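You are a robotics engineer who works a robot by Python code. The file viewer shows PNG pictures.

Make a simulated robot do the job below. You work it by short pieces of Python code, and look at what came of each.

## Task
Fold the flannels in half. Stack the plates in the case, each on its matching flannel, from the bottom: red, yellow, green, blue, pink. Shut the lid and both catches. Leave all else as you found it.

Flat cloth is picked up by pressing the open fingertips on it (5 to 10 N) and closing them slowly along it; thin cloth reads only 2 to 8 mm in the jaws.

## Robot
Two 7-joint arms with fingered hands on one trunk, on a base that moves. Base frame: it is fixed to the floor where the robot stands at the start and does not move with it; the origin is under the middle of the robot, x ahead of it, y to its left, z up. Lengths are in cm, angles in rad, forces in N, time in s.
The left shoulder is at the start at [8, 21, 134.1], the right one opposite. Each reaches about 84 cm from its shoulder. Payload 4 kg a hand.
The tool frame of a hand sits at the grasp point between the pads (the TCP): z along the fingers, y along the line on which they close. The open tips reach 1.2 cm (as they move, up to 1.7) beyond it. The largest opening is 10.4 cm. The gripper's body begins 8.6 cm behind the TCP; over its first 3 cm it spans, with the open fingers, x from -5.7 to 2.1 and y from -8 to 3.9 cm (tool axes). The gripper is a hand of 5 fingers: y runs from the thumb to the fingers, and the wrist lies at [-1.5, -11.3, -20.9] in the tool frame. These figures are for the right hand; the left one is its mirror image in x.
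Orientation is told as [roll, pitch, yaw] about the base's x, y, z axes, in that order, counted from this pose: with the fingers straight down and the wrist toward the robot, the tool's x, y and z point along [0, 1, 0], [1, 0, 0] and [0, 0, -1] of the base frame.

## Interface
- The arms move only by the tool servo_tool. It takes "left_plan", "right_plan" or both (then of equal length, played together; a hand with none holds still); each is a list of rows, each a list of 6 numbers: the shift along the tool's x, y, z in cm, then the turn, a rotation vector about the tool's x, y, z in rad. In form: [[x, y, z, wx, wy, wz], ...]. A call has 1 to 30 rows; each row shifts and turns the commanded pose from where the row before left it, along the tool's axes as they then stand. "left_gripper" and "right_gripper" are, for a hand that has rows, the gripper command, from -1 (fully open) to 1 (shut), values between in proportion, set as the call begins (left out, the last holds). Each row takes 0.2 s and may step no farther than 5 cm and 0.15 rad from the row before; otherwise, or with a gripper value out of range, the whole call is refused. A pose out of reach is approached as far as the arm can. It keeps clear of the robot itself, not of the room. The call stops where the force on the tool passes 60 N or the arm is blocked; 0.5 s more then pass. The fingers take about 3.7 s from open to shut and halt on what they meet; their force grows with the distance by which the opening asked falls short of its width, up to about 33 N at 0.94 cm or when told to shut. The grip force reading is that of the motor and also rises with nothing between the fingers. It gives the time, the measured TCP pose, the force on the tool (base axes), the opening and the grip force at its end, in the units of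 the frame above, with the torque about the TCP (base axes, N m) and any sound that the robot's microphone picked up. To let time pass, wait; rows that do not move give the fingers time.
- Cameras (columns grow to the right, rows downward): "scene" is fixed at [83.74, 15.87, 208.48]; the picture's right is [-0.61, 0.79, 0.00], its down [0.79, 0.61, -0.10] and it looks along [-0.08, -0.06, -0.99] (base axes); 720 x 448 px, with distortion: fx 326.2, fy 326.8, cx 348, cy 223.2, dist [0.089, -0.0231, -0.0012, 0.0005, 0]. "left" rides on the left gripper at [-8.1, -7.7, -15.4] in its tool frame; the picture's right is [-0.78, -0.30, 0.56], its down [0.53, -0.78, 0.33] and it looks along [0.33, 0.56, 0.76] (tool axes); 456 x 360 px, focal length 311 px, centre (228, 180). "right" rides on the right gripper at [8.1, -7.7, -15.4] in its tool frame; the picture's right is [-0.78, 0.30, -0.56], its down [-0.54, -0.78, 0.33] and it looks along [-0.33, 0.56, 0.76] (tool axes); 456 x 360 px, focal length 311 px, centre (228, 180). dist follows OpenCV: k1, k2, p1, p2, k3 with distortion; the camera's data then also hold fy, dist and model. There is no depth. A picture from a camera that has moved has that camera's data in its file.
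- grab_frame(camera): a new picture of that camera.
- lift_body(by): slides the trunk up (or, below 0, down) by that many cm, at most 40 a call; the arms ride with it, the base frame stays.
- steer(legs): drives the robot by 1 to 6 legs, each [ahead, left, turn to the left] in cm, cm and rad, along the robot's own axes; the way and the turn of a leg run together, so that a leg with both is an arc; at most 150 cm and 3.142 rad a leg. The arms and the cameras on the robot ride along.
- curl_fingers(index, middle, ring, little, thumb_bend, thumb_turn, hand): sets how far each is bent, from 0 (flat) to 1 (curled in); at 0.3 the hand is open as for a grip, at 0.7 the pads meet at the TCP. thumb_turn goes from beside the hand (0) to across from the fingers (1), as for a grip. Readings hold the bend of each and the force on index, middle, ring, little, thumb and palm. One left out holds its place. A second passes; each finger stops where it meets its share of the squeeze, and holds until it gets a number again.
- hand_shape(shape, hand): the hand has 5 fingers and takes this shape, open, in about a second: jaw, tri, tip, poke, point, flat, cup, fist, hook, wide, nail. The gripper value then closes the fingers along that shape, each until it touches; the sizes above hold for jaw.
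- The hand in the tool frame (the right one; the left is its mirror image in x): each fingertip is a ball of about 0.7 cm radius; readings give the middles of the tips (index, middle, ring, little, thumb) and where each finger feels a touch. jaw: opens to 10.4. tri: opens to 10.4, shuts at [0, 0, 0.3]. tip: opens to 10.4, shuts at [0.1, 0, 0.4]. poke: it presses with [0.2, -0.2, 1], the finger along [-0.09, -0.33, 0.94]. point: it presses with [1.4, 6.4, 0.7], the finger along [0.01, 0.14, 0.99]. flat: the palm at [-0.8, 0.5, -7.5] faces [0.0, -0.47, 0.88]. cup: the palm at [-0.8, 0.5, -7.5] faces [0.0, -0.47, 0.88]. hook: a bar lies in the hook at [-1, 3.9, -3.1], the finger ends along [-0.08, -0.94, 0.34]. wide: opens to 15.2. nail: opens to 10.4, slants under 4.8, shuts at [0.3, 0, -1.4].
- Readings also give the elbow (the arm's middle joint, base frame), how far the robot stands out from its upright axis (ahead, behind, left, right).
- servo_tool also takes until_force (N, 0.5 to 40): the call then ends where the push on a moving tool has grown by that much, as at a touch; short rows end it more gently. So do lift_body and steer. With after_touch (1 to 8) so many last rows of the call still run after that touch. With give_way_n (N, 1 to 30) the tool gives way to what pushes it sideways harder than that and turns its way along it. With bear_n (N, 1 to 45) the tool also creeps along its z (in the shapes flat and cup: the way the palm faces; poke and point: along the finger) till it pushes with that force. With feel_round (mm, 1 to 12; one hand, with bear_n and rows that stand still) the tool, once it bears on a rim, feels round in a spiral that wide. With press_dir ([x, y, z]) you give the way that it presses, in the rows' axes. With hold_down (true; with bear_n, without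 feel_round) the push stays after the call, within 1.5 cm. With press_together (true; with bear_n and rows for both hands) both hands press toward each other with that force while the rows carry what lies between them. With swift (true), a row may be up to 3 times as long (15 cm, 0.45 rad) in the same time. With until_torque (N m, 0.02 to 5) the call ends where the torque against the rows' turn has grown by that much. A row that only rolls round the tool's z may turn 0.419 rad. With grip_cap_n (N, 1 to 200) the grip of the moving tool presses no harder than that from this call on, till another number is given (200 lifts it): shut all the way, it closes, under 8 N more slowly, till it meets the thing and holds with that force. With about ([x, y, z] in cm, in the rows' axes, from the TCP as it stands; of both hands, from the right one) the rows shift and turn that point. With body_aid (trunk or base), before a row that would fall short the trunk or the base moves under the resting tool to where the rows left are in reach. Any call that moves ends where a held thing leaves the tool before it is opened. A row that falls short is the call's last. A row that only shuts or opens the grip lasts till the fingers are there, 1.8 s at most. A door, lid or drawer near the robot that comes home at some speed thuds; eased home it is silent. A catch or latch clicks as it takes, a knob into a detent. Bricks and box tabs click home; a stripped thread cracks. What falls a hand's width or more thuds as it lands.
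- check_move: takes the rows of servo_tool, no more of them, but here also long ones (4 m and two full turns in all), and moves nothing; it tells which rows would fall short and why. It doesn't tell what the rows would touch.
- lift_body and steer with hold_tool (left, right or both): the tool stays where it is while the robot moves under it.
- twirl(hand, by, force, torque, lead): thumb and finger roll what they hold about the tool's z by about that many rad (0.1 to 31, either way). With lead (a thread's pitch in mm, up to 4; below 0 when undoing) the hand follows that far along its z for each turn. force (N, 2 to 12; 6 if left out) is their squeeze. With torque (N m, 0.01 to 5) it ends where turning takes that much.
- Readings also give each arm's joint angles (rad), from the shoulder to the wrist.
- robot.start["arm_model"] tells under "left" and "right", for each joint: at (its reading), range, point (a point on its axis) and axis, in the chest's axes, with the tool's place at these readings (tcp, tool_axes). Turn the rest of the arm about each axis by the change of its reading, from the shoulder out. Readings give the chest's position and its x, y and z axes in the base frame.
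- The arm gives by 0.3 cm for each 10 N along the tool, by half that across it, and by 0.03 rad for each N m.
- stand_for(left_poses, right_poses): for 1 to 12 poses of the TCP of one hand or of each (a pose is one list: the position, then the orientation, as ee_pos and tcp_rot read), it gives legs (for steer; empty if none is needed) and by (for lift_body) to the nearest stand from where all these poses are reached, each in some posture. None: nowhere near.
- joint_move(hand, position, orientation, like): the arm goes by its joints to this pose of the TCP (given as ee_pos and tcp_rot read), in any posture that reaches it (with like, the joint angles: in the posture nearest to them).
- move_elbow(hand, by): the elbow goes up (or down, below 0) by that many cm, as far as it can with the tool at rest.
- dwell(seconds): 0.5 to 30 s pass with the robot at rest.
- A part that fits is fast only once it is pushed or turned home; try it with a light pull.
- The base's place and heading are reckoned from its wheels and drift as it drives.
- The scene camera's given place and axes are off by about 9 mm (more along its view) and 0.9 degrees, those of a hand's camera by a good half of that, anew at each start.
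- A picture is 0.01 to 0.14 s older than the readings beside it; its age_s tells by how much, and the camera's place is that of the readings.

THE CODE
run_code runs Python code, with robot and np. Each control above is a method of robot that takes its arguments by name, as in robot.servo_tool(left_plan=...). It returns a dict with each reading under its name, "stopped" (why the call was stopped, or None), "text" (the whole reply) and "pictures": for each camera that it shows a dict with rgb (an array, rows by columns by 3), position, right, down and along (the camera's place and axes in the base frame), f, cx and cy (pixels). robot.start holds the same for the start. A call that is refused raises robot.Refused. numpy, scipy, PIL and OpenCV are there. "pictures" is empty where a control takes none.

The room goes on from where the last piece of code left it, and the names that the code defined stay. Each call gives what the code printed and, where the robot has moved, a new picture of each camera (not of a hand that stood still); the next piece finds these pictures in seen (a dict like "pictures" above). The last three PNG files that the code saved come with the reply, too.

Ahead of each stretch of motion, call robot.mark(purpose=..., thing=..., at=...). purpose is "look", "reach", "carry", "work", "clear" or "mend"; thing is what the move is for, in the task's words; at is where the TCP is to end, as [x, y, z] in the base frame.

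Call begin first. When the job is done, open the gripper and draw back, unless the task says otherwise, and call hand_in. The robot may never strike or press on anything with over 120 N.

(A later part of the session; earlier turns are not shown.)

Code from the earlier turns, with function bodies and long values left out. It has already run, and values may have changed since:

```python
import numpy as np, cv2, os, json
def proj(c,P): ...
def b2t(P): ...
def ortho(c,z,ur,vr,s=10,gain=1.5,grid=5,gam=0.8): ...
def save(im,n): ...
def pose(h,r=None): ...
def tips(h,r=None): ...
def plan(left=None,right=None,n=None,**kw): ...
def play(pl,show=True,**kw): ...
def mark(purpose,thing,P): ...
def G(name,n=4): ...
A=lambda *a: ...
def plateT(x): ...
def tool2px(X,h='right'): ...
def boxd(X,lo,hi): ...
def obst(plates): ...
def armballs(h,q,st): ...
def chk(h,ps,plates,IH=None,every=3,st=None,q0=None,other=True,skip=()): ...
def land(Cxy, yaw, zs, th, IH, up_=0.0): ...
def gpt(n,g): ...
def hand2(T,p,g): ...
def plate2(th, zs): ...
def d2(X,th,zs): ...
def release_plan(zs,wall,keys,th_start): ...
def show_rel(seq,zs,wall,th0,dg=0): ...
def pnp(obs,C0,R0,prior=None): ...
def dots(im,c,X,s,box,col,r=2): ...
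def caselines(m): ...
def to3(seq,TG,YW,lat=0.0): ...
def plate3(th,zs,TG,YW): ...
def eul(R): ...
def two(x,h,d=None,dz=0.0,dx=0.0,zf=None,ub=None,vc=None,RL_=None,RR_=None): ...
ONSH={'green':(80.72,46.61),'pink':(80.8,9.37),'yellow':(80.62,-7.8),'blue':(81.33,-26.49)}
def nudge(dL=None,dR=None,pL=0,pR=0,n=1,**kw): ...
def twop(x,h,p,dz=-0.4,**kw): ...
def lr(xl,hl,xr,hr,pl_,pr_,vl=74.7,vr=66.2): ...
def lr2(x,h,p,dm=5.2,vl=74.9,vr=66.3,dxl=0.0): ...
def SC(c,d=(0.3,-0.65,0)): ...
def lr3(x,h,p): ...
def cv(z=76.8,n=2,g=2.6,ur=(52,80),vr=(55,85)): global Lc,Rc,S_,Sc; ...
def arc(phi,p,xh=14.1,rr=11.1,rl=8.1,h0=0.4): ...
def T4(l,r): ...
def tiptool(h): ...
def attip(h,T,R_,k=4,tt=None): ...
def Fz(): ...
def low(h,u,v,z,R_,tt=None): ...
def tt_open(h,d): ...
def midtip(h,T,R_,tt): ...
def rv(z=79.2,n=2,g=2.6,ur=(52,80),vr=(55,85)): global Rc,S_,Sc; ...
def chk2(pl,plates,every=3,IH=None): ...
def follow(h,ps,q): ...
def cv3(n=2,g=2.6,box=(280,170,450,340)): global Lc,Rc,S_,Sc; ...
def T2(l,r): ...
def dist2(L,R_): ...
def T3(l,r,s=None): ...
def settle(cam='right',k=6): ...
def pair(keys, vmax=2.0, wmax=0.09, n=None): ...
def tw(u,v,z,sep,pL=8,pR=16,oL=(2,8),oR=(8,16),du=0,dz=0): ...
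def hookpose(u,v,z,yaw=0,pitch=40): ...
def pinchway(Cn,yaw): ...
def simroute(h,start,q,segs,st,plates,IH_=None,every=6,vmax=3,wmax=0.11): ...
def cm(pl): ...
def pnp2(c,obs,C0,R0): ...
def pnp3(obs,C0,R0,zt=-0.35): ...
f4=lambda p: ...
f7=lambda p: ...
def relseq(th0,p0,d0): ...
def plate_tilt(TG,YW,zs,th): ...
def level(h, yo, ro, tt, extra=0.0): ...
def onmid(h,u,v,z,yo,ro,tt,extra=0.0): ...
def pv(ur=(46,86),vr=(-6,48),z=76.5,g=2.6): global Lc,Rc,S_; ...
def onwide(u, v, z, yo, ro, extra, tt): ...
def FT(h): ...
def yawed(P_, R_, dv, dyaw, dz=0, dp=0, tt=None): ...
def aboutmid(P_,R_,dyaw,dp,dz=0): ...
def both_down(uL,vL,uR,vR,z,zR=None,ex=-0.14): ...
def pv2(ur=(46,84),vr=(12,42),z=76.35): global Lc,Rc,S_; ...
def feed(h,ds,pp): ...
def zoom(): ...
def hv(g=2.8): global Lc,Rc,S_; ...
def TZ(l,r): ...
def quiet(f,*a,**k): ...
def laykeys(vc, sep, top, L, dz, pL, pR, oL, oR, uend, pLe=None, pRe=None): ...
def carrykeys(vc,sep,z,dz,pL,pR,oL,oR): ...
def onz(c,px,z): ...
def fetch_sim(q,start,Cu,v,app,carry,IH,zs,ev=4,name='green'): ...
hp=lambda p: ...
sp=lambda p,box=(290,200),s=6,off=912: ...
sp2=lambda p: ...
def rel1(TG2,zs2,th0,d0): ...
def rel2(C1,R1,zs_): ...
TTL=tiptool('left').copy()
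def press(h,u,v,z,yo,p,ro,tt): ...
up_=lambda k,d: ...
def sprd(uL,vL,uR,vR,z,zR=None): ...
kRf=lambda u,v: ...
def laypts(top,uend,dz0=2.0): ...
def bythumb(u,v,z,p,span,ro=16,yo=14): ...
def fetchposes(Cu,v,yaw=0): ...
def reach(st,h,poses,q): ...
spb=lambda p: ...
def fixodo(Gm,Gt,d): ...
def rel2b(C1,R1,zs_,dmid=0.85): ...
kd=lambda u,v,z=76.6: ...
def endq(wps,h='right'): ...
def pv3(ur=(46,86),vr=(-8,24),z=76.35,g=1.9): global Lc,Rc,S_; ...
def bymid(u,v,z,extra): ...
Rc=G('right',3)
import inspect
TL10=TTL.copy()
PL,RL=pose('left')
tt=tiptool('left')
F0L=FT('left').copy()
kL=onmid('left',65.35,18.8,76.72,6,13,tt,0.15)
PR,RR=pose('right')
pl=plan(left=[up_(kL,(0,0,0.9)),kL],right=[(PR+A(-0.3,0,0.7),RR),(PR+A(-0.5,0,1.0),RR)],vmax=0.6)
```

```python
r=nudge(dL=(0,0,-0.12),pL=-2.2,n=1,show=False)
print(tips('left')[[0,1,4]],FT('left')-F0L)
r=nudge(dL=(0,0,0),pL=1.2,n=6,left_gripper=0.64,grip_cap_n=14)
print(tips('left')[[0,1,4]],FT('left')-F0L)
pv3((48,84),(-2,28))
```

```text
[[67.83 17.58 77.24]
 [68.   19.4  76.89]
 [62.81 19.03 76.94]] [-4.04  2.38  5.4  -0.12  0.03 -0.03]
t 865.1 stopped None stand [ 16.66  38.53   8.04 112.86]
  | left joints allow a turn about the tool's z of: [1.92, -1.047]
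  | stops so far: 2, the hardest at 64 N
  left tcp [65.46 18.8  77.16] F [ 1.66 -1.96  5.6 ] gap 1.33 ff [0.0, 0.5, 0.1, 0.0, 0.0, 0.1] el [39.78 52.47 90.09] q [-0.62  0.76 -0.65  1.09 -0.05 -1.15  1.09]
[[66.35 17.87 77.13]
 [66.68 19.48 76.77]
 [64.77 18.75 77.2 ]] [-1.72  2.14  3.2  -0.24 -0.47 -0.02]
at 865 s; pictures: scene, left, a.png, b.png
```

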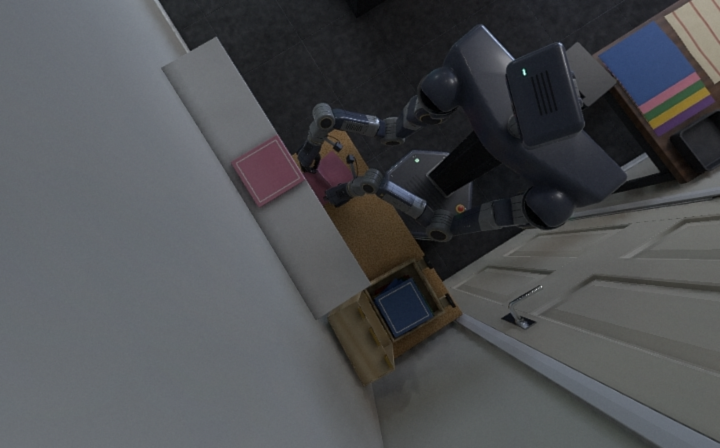

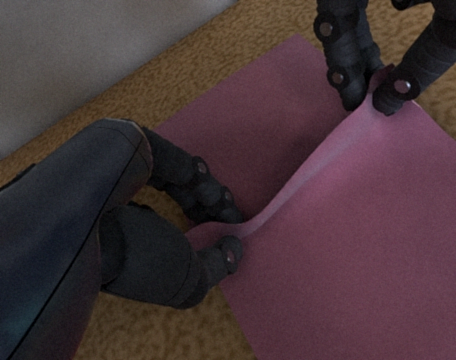

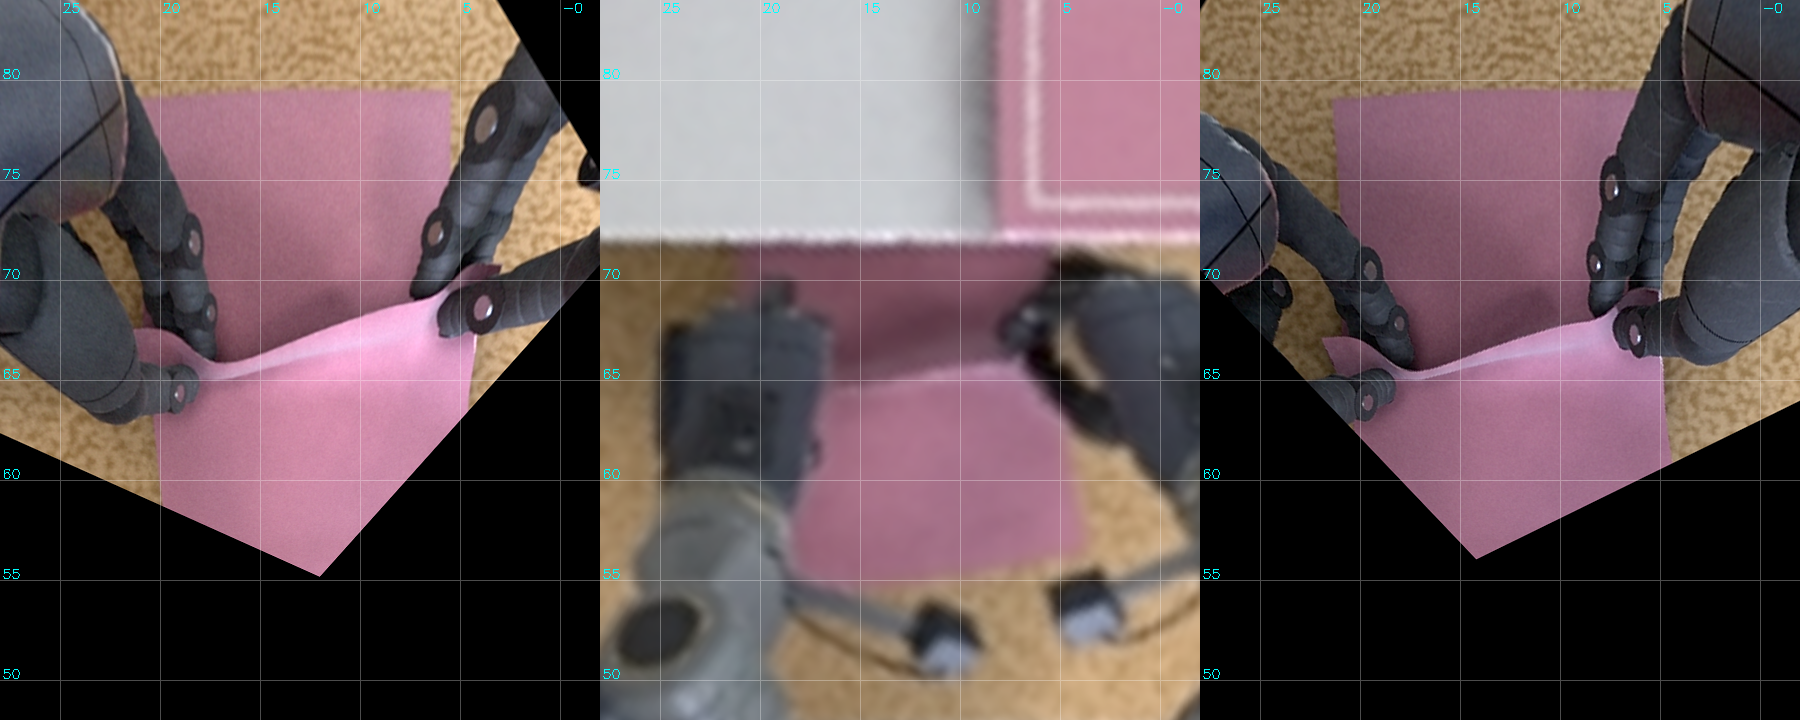

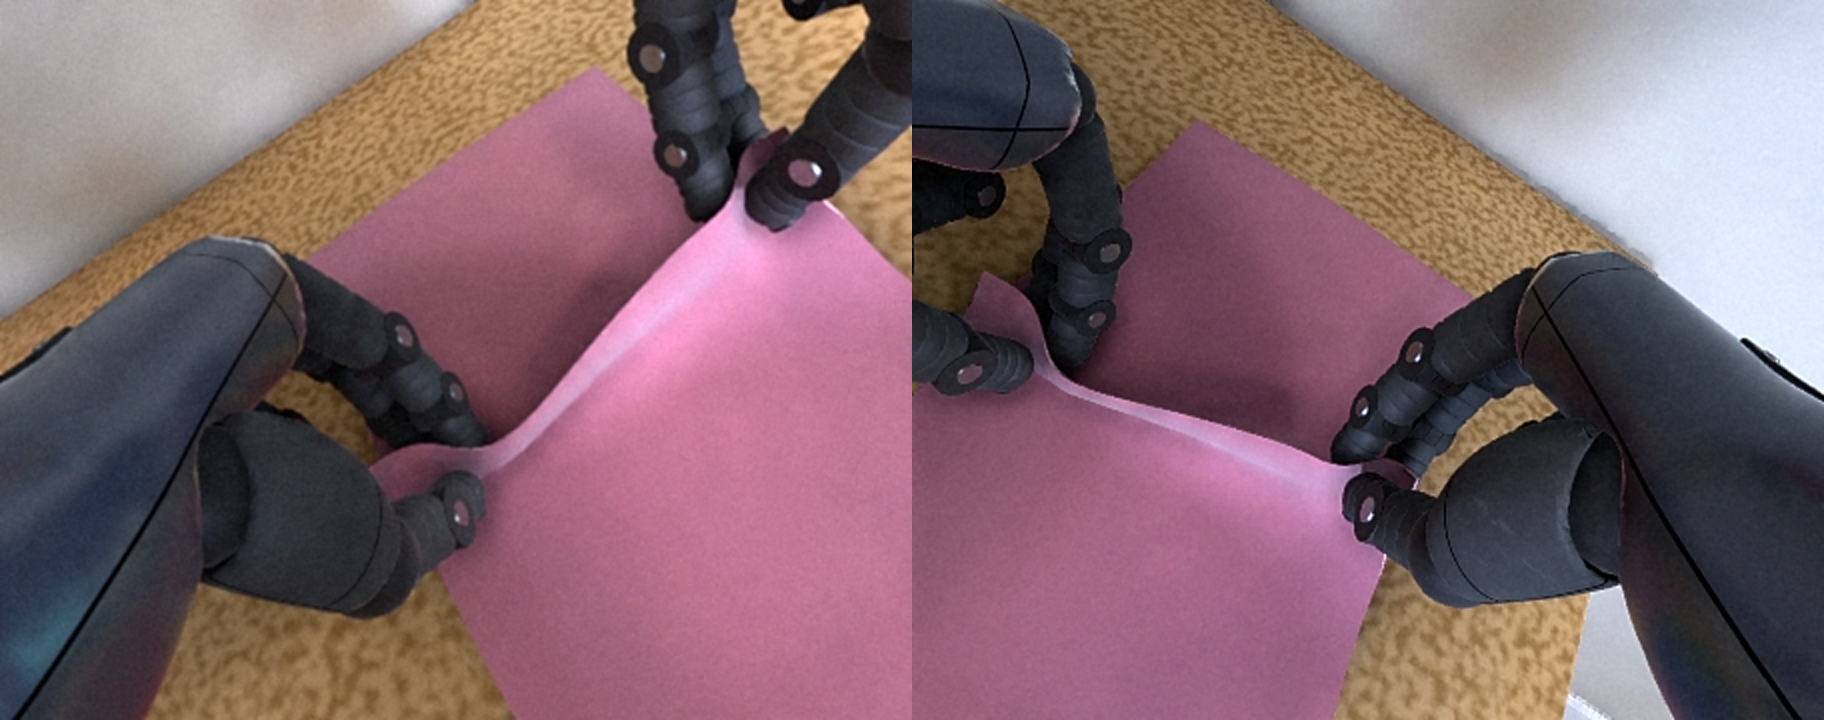

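```python
print('fin L end',T2((370,467),(985,272)))
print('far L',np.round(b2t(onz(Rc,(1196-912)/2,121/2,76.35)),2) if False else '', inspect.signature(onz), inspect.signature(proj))
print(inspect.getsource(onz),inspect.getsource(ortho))
S2=G('scene',8)
save(ortho(S2,76.35,(46,74),(-6,26),30,2.0),'a.png')
for h in('left','right'): print(h,tips(h)[[0,1,4]])
```

```text
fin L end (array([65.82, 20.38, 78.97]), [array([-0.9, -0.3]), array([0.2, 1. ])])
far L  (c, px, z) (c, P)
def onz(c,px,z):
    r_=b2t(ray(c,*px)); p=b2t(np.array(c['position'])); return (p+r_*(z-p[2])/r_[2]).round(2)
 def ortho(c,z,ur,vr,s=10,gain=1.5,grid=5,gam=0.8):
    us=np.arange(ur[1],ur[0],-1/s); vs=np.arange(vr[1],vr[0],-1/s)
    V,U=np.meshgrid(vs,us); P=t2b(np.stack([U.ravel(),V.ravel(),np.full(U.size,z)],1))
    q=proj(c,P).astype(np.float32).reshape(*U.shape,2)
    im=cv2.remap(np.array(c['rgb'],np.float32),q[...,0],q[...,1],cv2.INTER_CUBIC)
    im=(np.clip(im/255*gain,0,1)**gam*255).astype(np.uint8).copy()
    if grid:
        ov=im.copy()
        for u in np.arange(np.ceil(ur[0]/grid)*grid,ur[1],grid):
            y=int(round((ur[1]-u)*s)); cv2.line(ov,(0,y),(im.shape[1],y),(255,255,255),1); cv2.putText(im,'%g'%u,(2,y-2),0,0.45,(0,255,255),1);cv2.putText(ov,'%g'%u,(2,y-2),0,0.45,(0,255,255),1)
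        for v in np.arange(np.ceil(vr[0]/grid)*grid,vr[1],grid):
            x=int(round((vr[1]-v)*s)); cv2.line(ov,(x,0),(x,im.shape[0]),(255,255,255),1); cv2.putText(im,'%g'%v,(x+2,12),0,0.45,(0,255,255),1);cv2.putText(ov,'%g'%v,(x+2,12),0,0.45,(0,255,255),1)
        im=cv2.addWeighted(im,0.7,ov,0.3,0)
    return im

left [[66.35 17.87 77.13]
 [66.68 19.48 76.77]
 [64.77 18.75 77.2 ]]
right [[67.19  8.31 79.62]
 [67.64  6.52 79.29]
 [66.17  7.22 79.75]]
at 865 s; pictures: a.png
```

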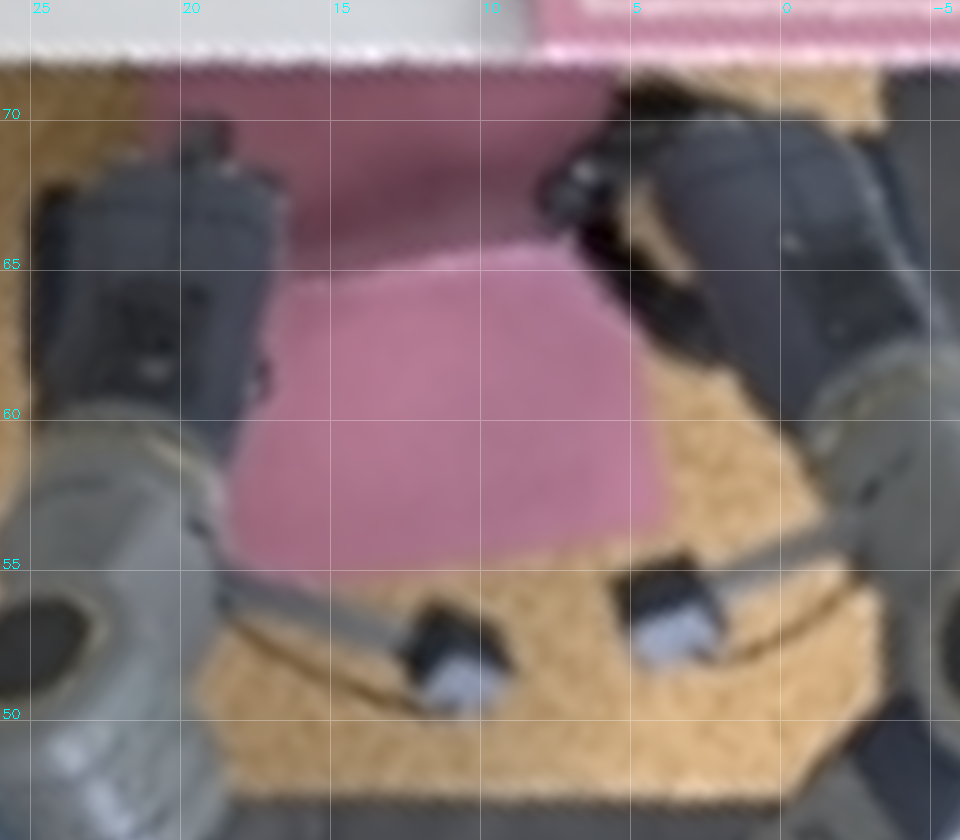

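```python
TL11=TTL.copy(); TL11[[0,1,4]]=[[-0.85,2.1,0.42],[0.9,2.1,0.42],[0.0,-2.2,0.3]]
kL=onmid('left',66.45,18.8,76.75,6,13,TL11,-0.12)
PL,RL=pose('left')
mark('mend','pink flannel',kL[0])
r=play({'left':[(PL+A(0.1,0,0.45),RL),(PL+A(0.3,0,0.8),RL)]},show=False)
r=play(plan(left=[up_(kL,(0,0,0.7))],n=3),left_gripper=0.45,grip_cap_n=200)
print(tips('left')[[0,1,4]],np.round(tiptool('left')[[0,1,4]],2).tolist())
pv3((48,84),(-2,28))
```

```text
t 867.2 stopped None stand [ 16.65  38.53   8.04 112.86]
  | left joints allow a turn about the tool's z of: [1.92, -1.047]
  | stops so far: 2, the hardest at 64 N
  left tcp [66.46 18.86 78.  ] F [ 0.56 -3.94 -0.6 ] gap 2.79 ff [0.0, 0.1, 0.1, 0.0, 0.1, 0.1] el [40.55 52.12 90.8 ] q [-0.62  0.8  -0.64  1.06 -0.01 -1.16  1.06]
[[68.47 17.82 77.87]
 [68.74 19.24 77.5 ]
 [64.34 19.08 77.62]] [[-0.74, 2.1, 0.41], [0.75, 2.2, 0.45], [0.05, -2.15, 0.27]]
at 867 s; pictures: scene, left, a.png, b.png
```

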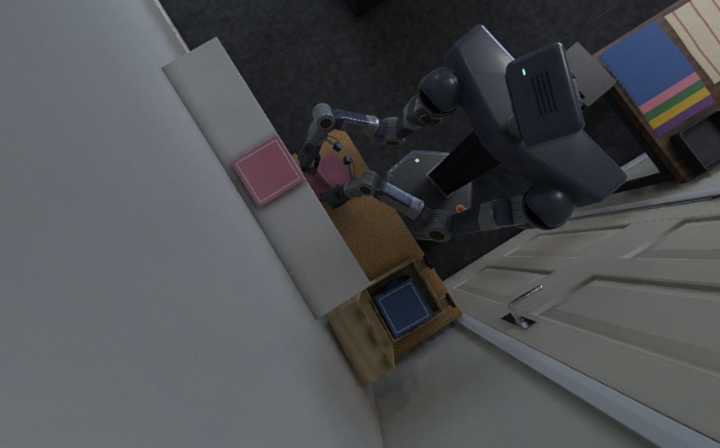

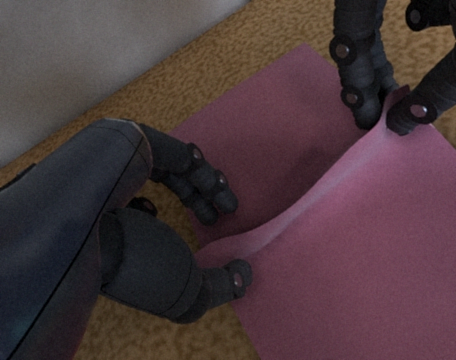

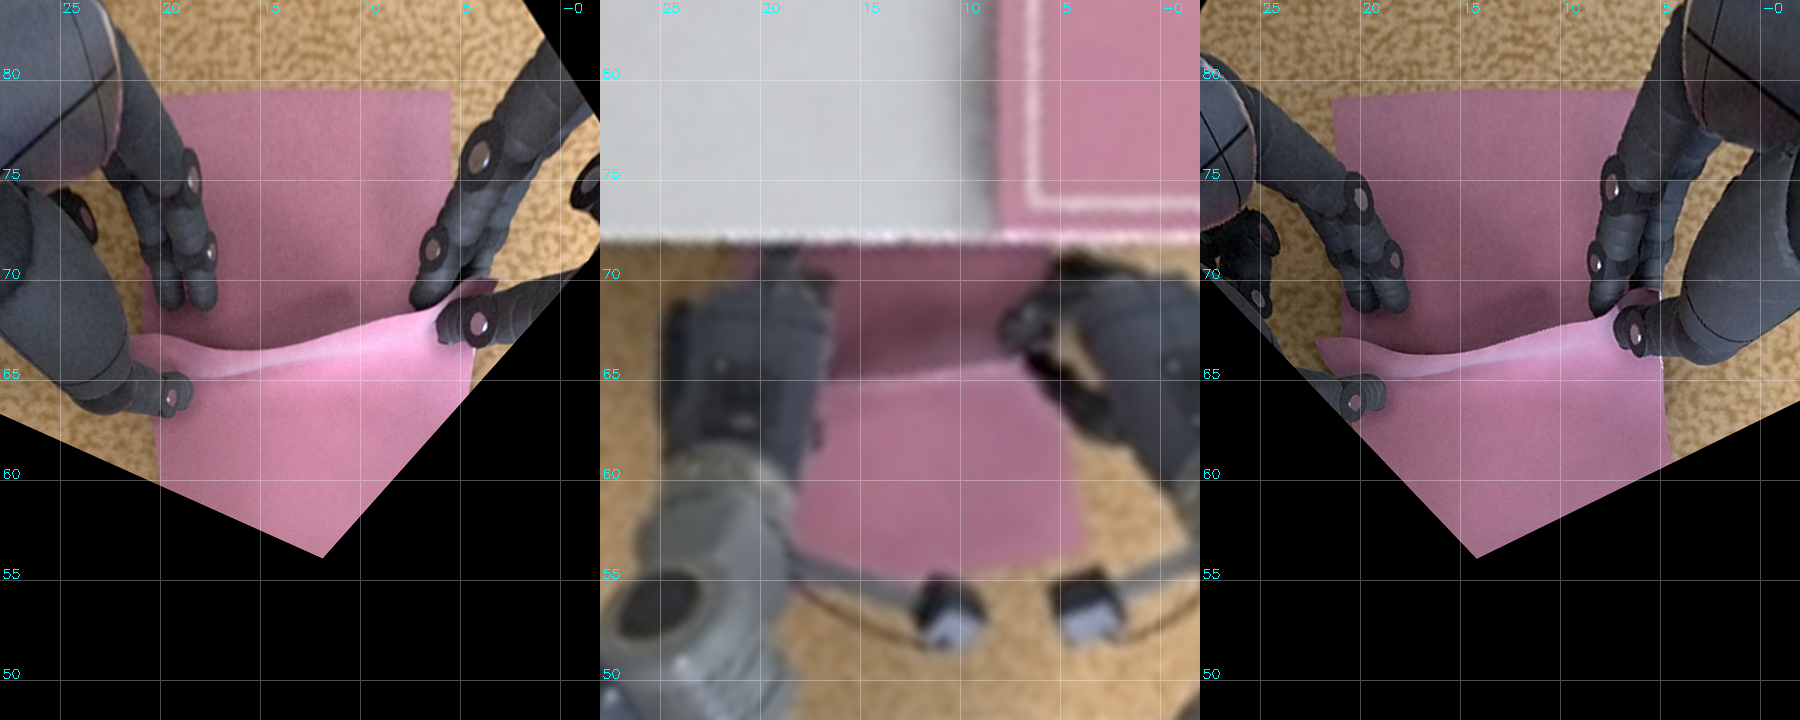

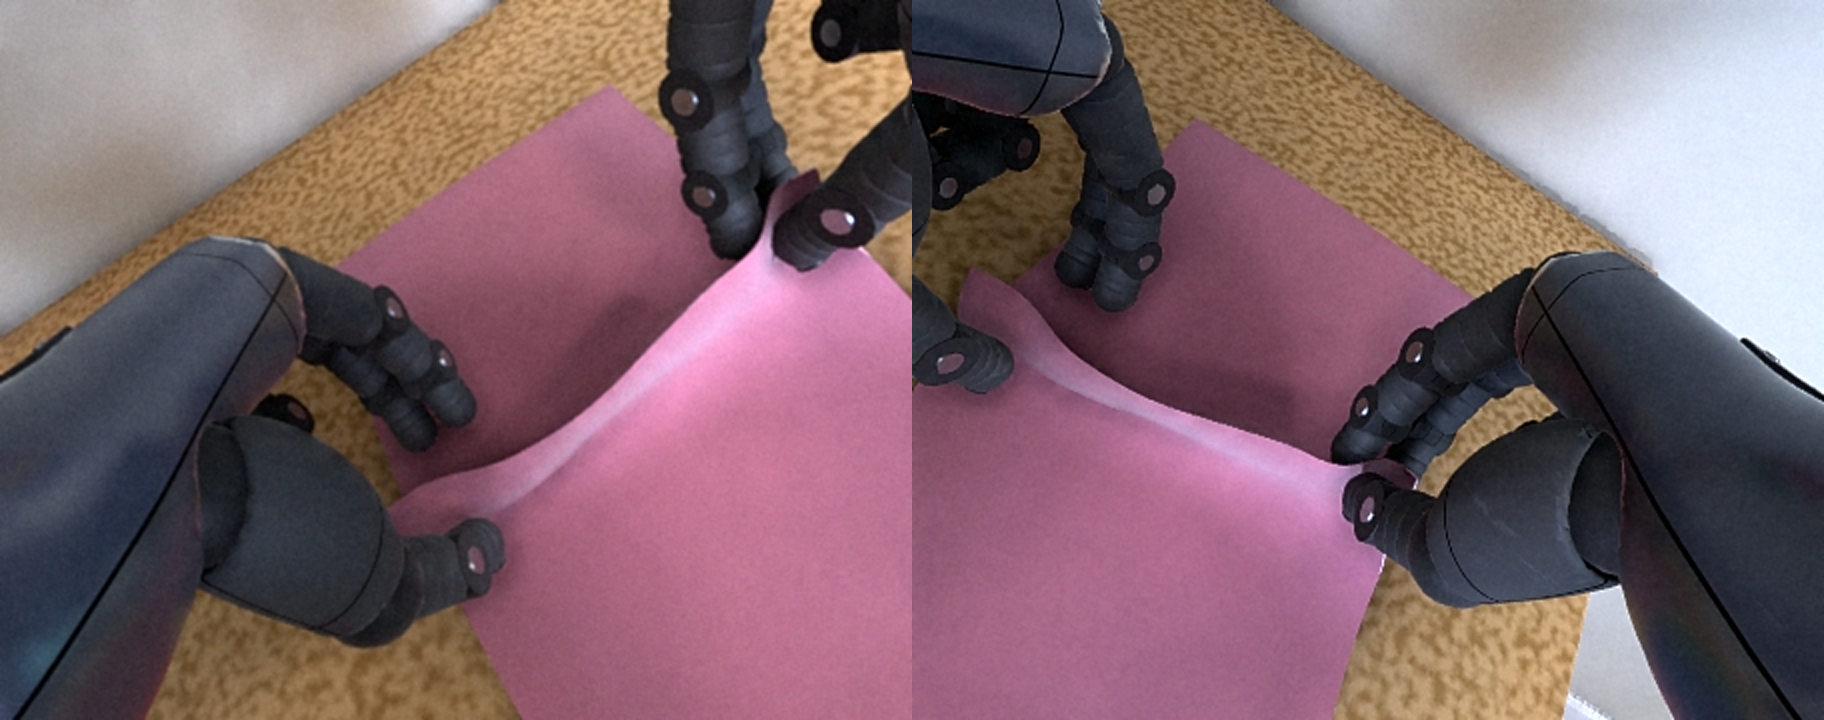

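```python
tt=tiptool('left'); F0L=FT('left').copy()
kL=onmid('left',66.4,18.8,76.66,6,13,tt,-0.2)
r=play(plan(left=[kL],n=3),show=False)
print(tips('left')[[0,1,4]],FT('left')-F0L)
r=nudge(dL=(-0.75,0,0),n=3,left_gripper=0.66,grip_cap_n=14,show=False)
r=nudge(dL=(0,0,0),n=2)
print(tips('left')[[0,1,4]],FT('left')-F0L)
pv3((48,84),(-2,28))
```

```text
[[68.44 17.83 77.19]
 [68.69 19.25 76.82]
 [64.29 19.05 77.02]] [ 2.17 -1.03  4.9   0.41  0.3  -0.01]
t 870.5 stopped None stand [ 16.65  38.53   8.04 112.86]
  | left joints allow a turn about the tool's z of: [1.92, -1.047]
  | stops so far: 2, the hardest at 64 N
  left tcp [65.68 18.91 77.28] F [ 1.63 -3.66  3.4 ] gap 0.99 ff [0.1, 0.1, 0.0, 0.0, 0.0, 0.0] el [40.14 52.07 90.6 ] q [-0.63  0.79 -0.63  1.06 -0.02 -1.18  1.08]
[[66.73 17.91 77.06]
 [66.81 19.65 76.78]
 [64.63 18.93 77.04]] [1.07 0.28 4.   0.41 0.27 0.18]
at 871 s; pictures: scene, left, a.png, b.png
```

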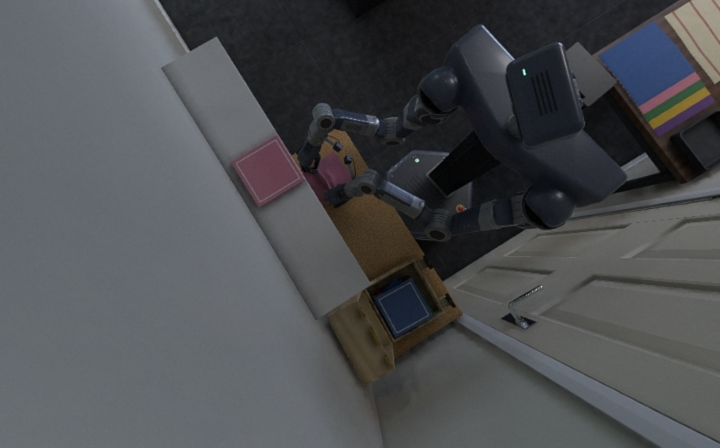

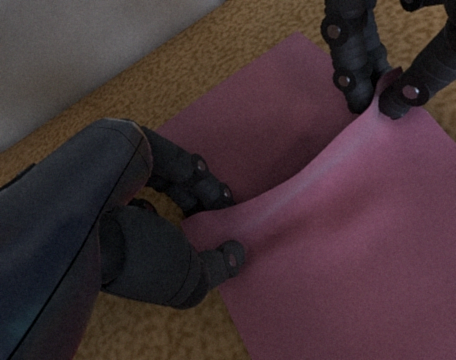

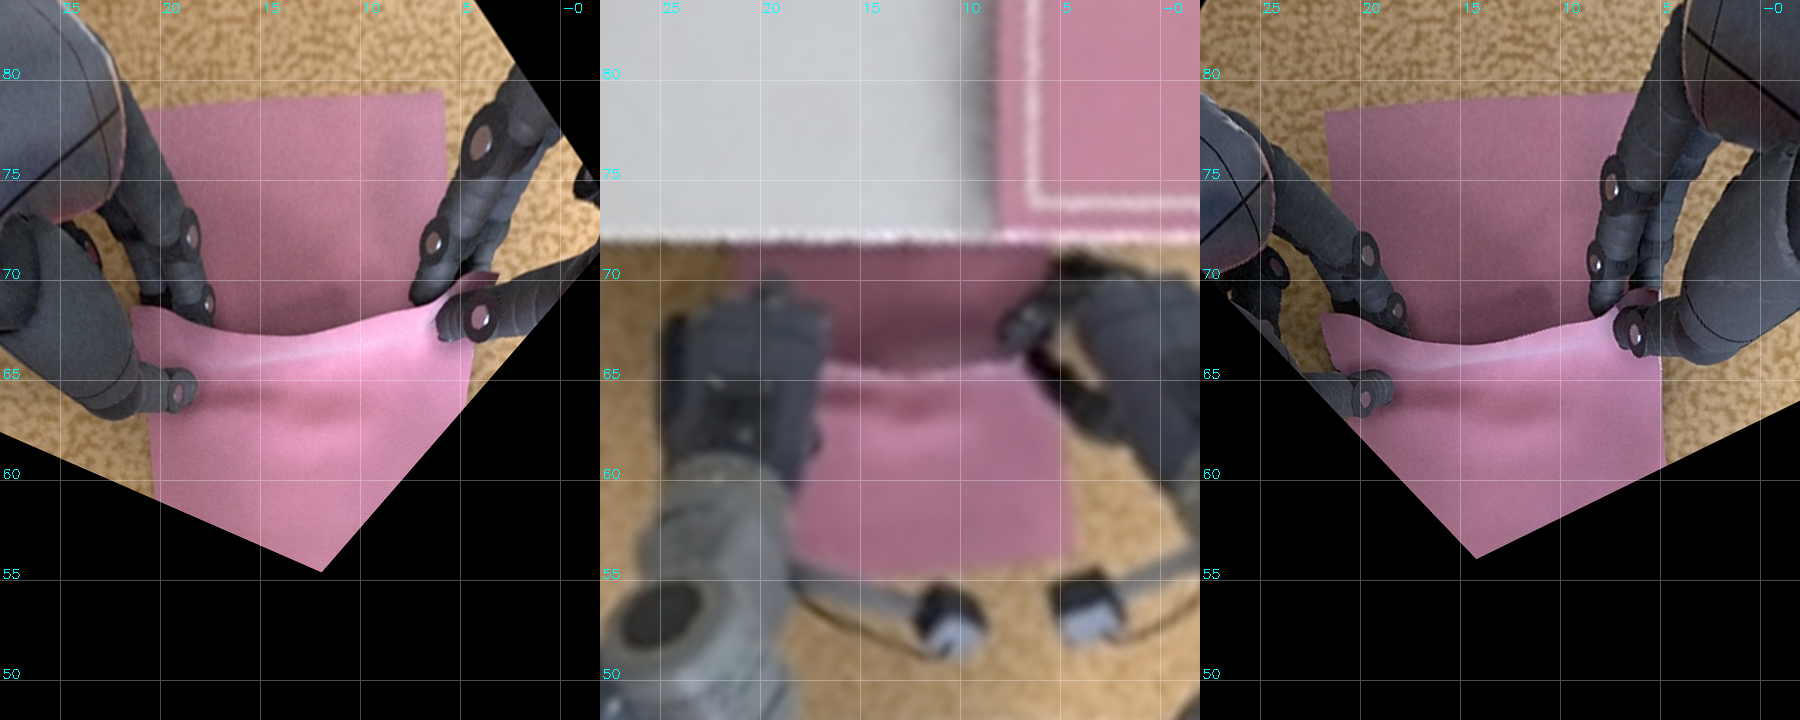

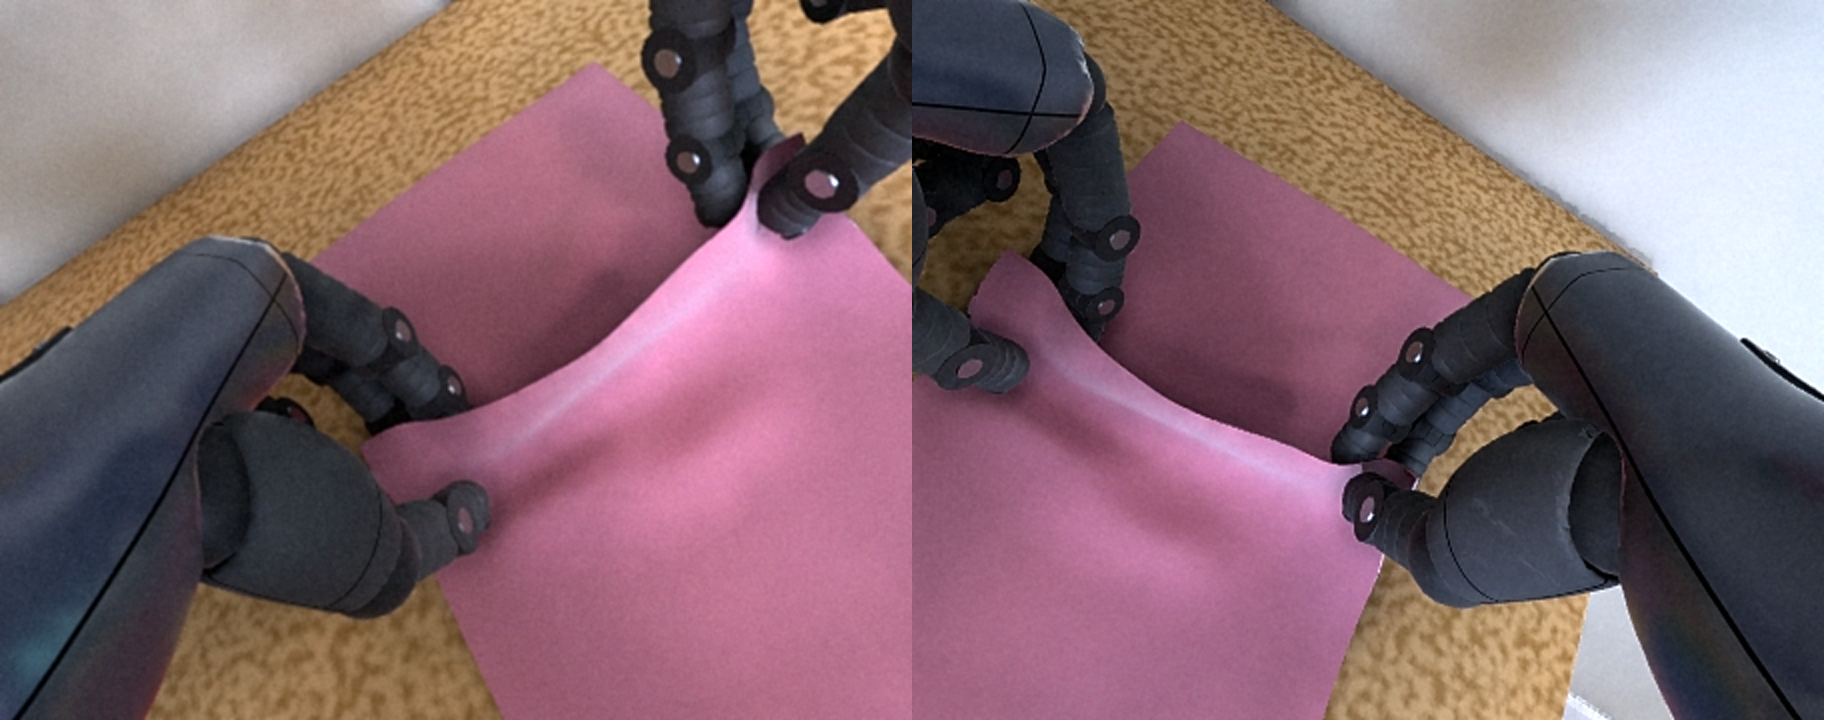

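```python
r=nudge(dL=(0,0,0.12),pL=5,n=1,show=False)
print(tips('left')[[0,1,4]],FT('left')-F0L)
r=nudge(dL=(-1.0,0,0.06),pL=-3,n=4,left_gripper=0.3,grip_cap_n=200)
print(tips('left')[[0,1,4]],FT('left')-F0L)
pv3((48,84),(-2,28))
```

```text
[[66.76 17.9  77.27]
 [66.98 19.59 76.99]
 [64.59 18.92 76.99]] [-0.09 -0.03  4.3   0.38  0.49  0.16]
t 872.5 stopped None stand [ 16.65  38.53   8.04 112.86]
  | left joints allow a turn about the tool's z of: [2.094, -1.222]
  | stops so far: 2, the hardest at 64 N
  left tcp [64.69 18.86 77.46] F [ 3.42 -3.02  3.5 ] gap 4.03 ff [0.1, 0.0, 0.1, 0.0, 0.0, 0.1] el [39.47 52.46 89.8 ] q [-0.64  0.75 -0.65  1.12 -0.07 -1.19  1.12]
[[67.17 17.7  77.46]
 [67.29 19.32 76.97]
 [61.86 19.06 77.01]] [ 2.86  0.92  4.1   0.16  0.33 -0.27]
at 873 s; pictures: scene, left, a.png, b.png
```

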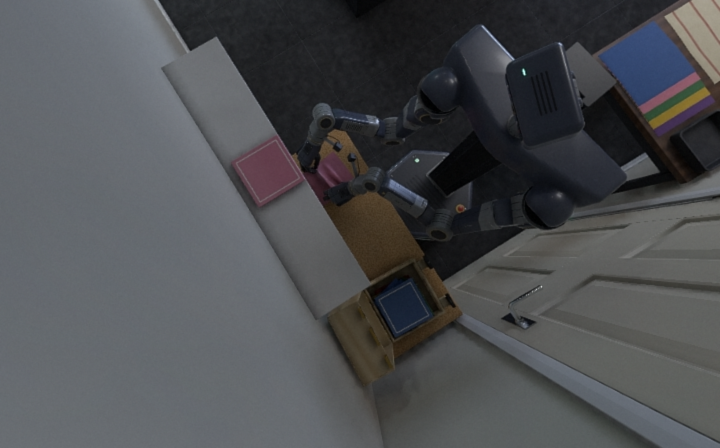

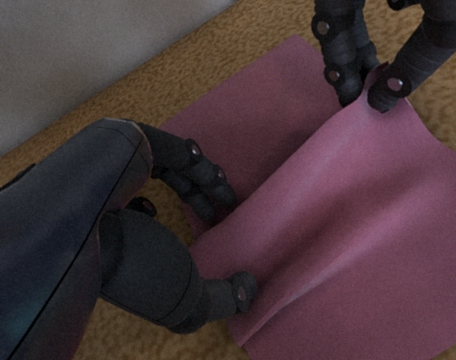

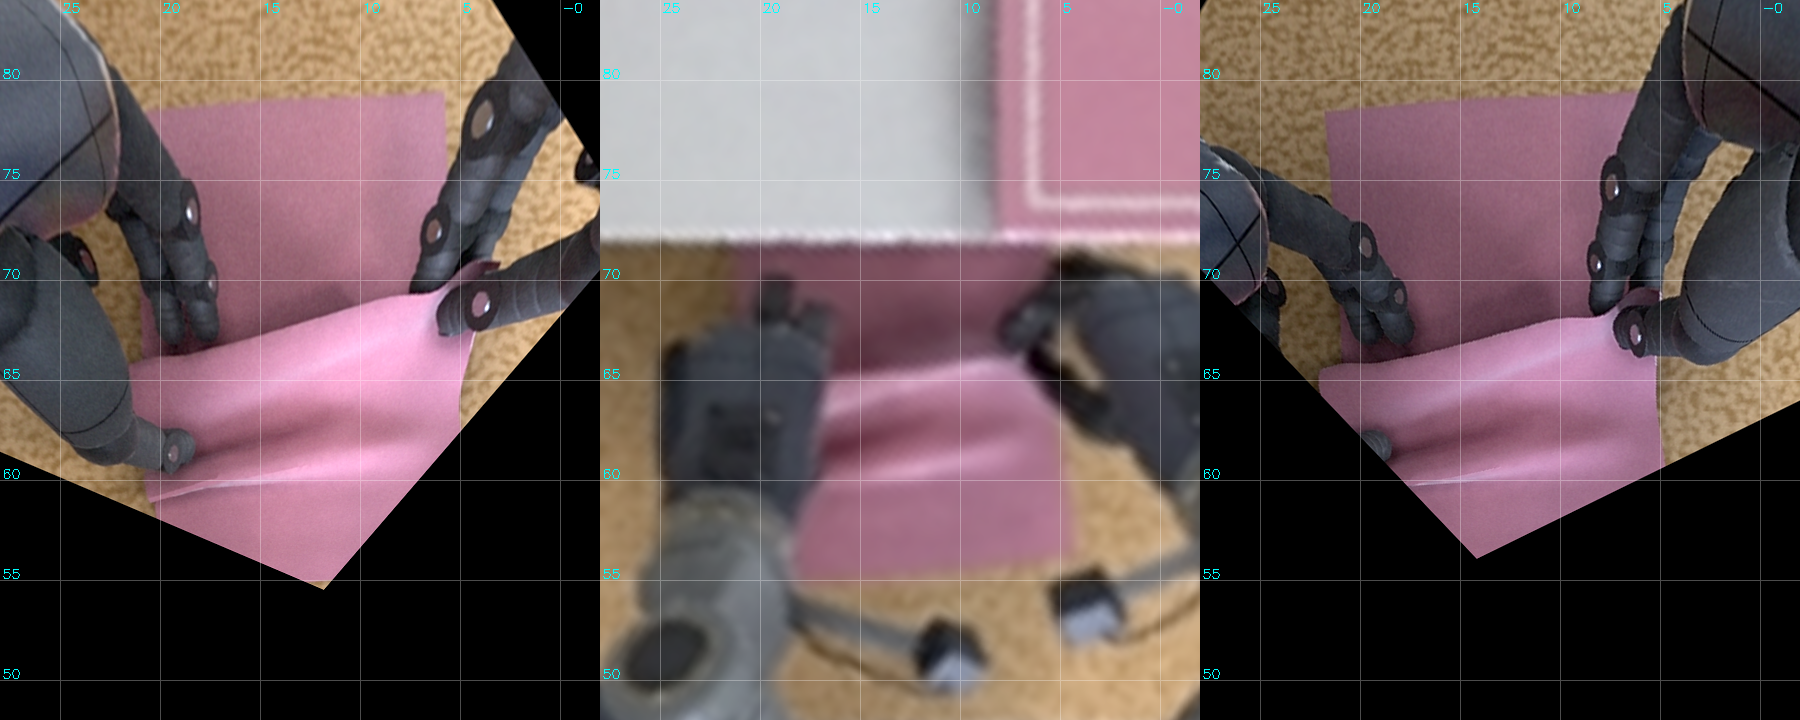

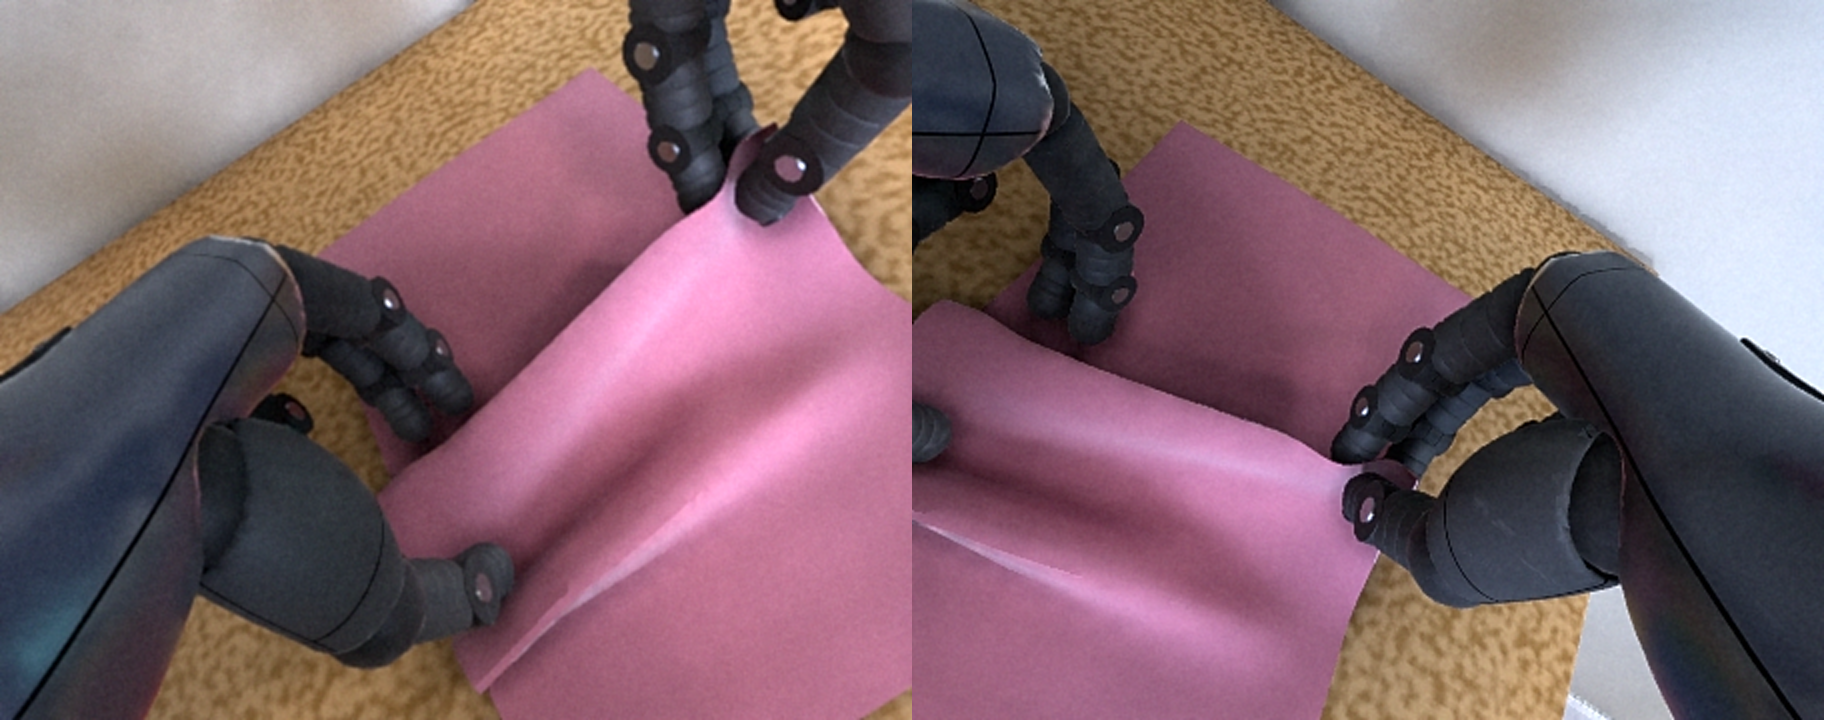

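```python
kL=onmid('left',65.25,18.8,76.72,6,13,TL11,-0.02)
PL,RL=pose('left')
r=play({'left':[(PL+A(0,0,0.7),RL),(PL+A(0.1,0,1.5),RL)]},show=False)
r=play(plan(left=[up_(kL,(0,0,1.9))],n=2),left_gripper=0.45,show=False)
F0L=FT('left').copy()
tt=tiptool('left'); kL=onmid('left',65.25,18.8,76.72,6,13,tt,-0.02)
r=play(plan(left=[kL],vmax=0.6))
print(tips('left')[[0,1,4]],FT('left')-F0L)
pv3((48,84),(-2,28))
```

```text
t 876.0 stopped None stand [ 16.65  38.53   8.04 112.86]
  | left joints allow a turn about the tool's z of: [1.92, -1.047]
  | stops so far: 2, the hardest at 64 N
  left tcp [65.19 18.89 77.36] F [ 0.64 -0.3   4.3 ] gap 2.72 ff [0.0, 0.1, 0.1, 0.0, 0.0, 0.0] el [39.76 52.25 90.2 ] q [-0.63  0.77 -0.63  1.09 -0.03 -1.18  1.07]
[[67.21 17.72 77.27]
 [67.43 19.49 76.91]
 [62.96 19.03 77.06]] [ 0.61  3.94  4.5  -0.08  0.32 -0.12]
at 876 s; pictures: scene, left, a.png, b.png
```

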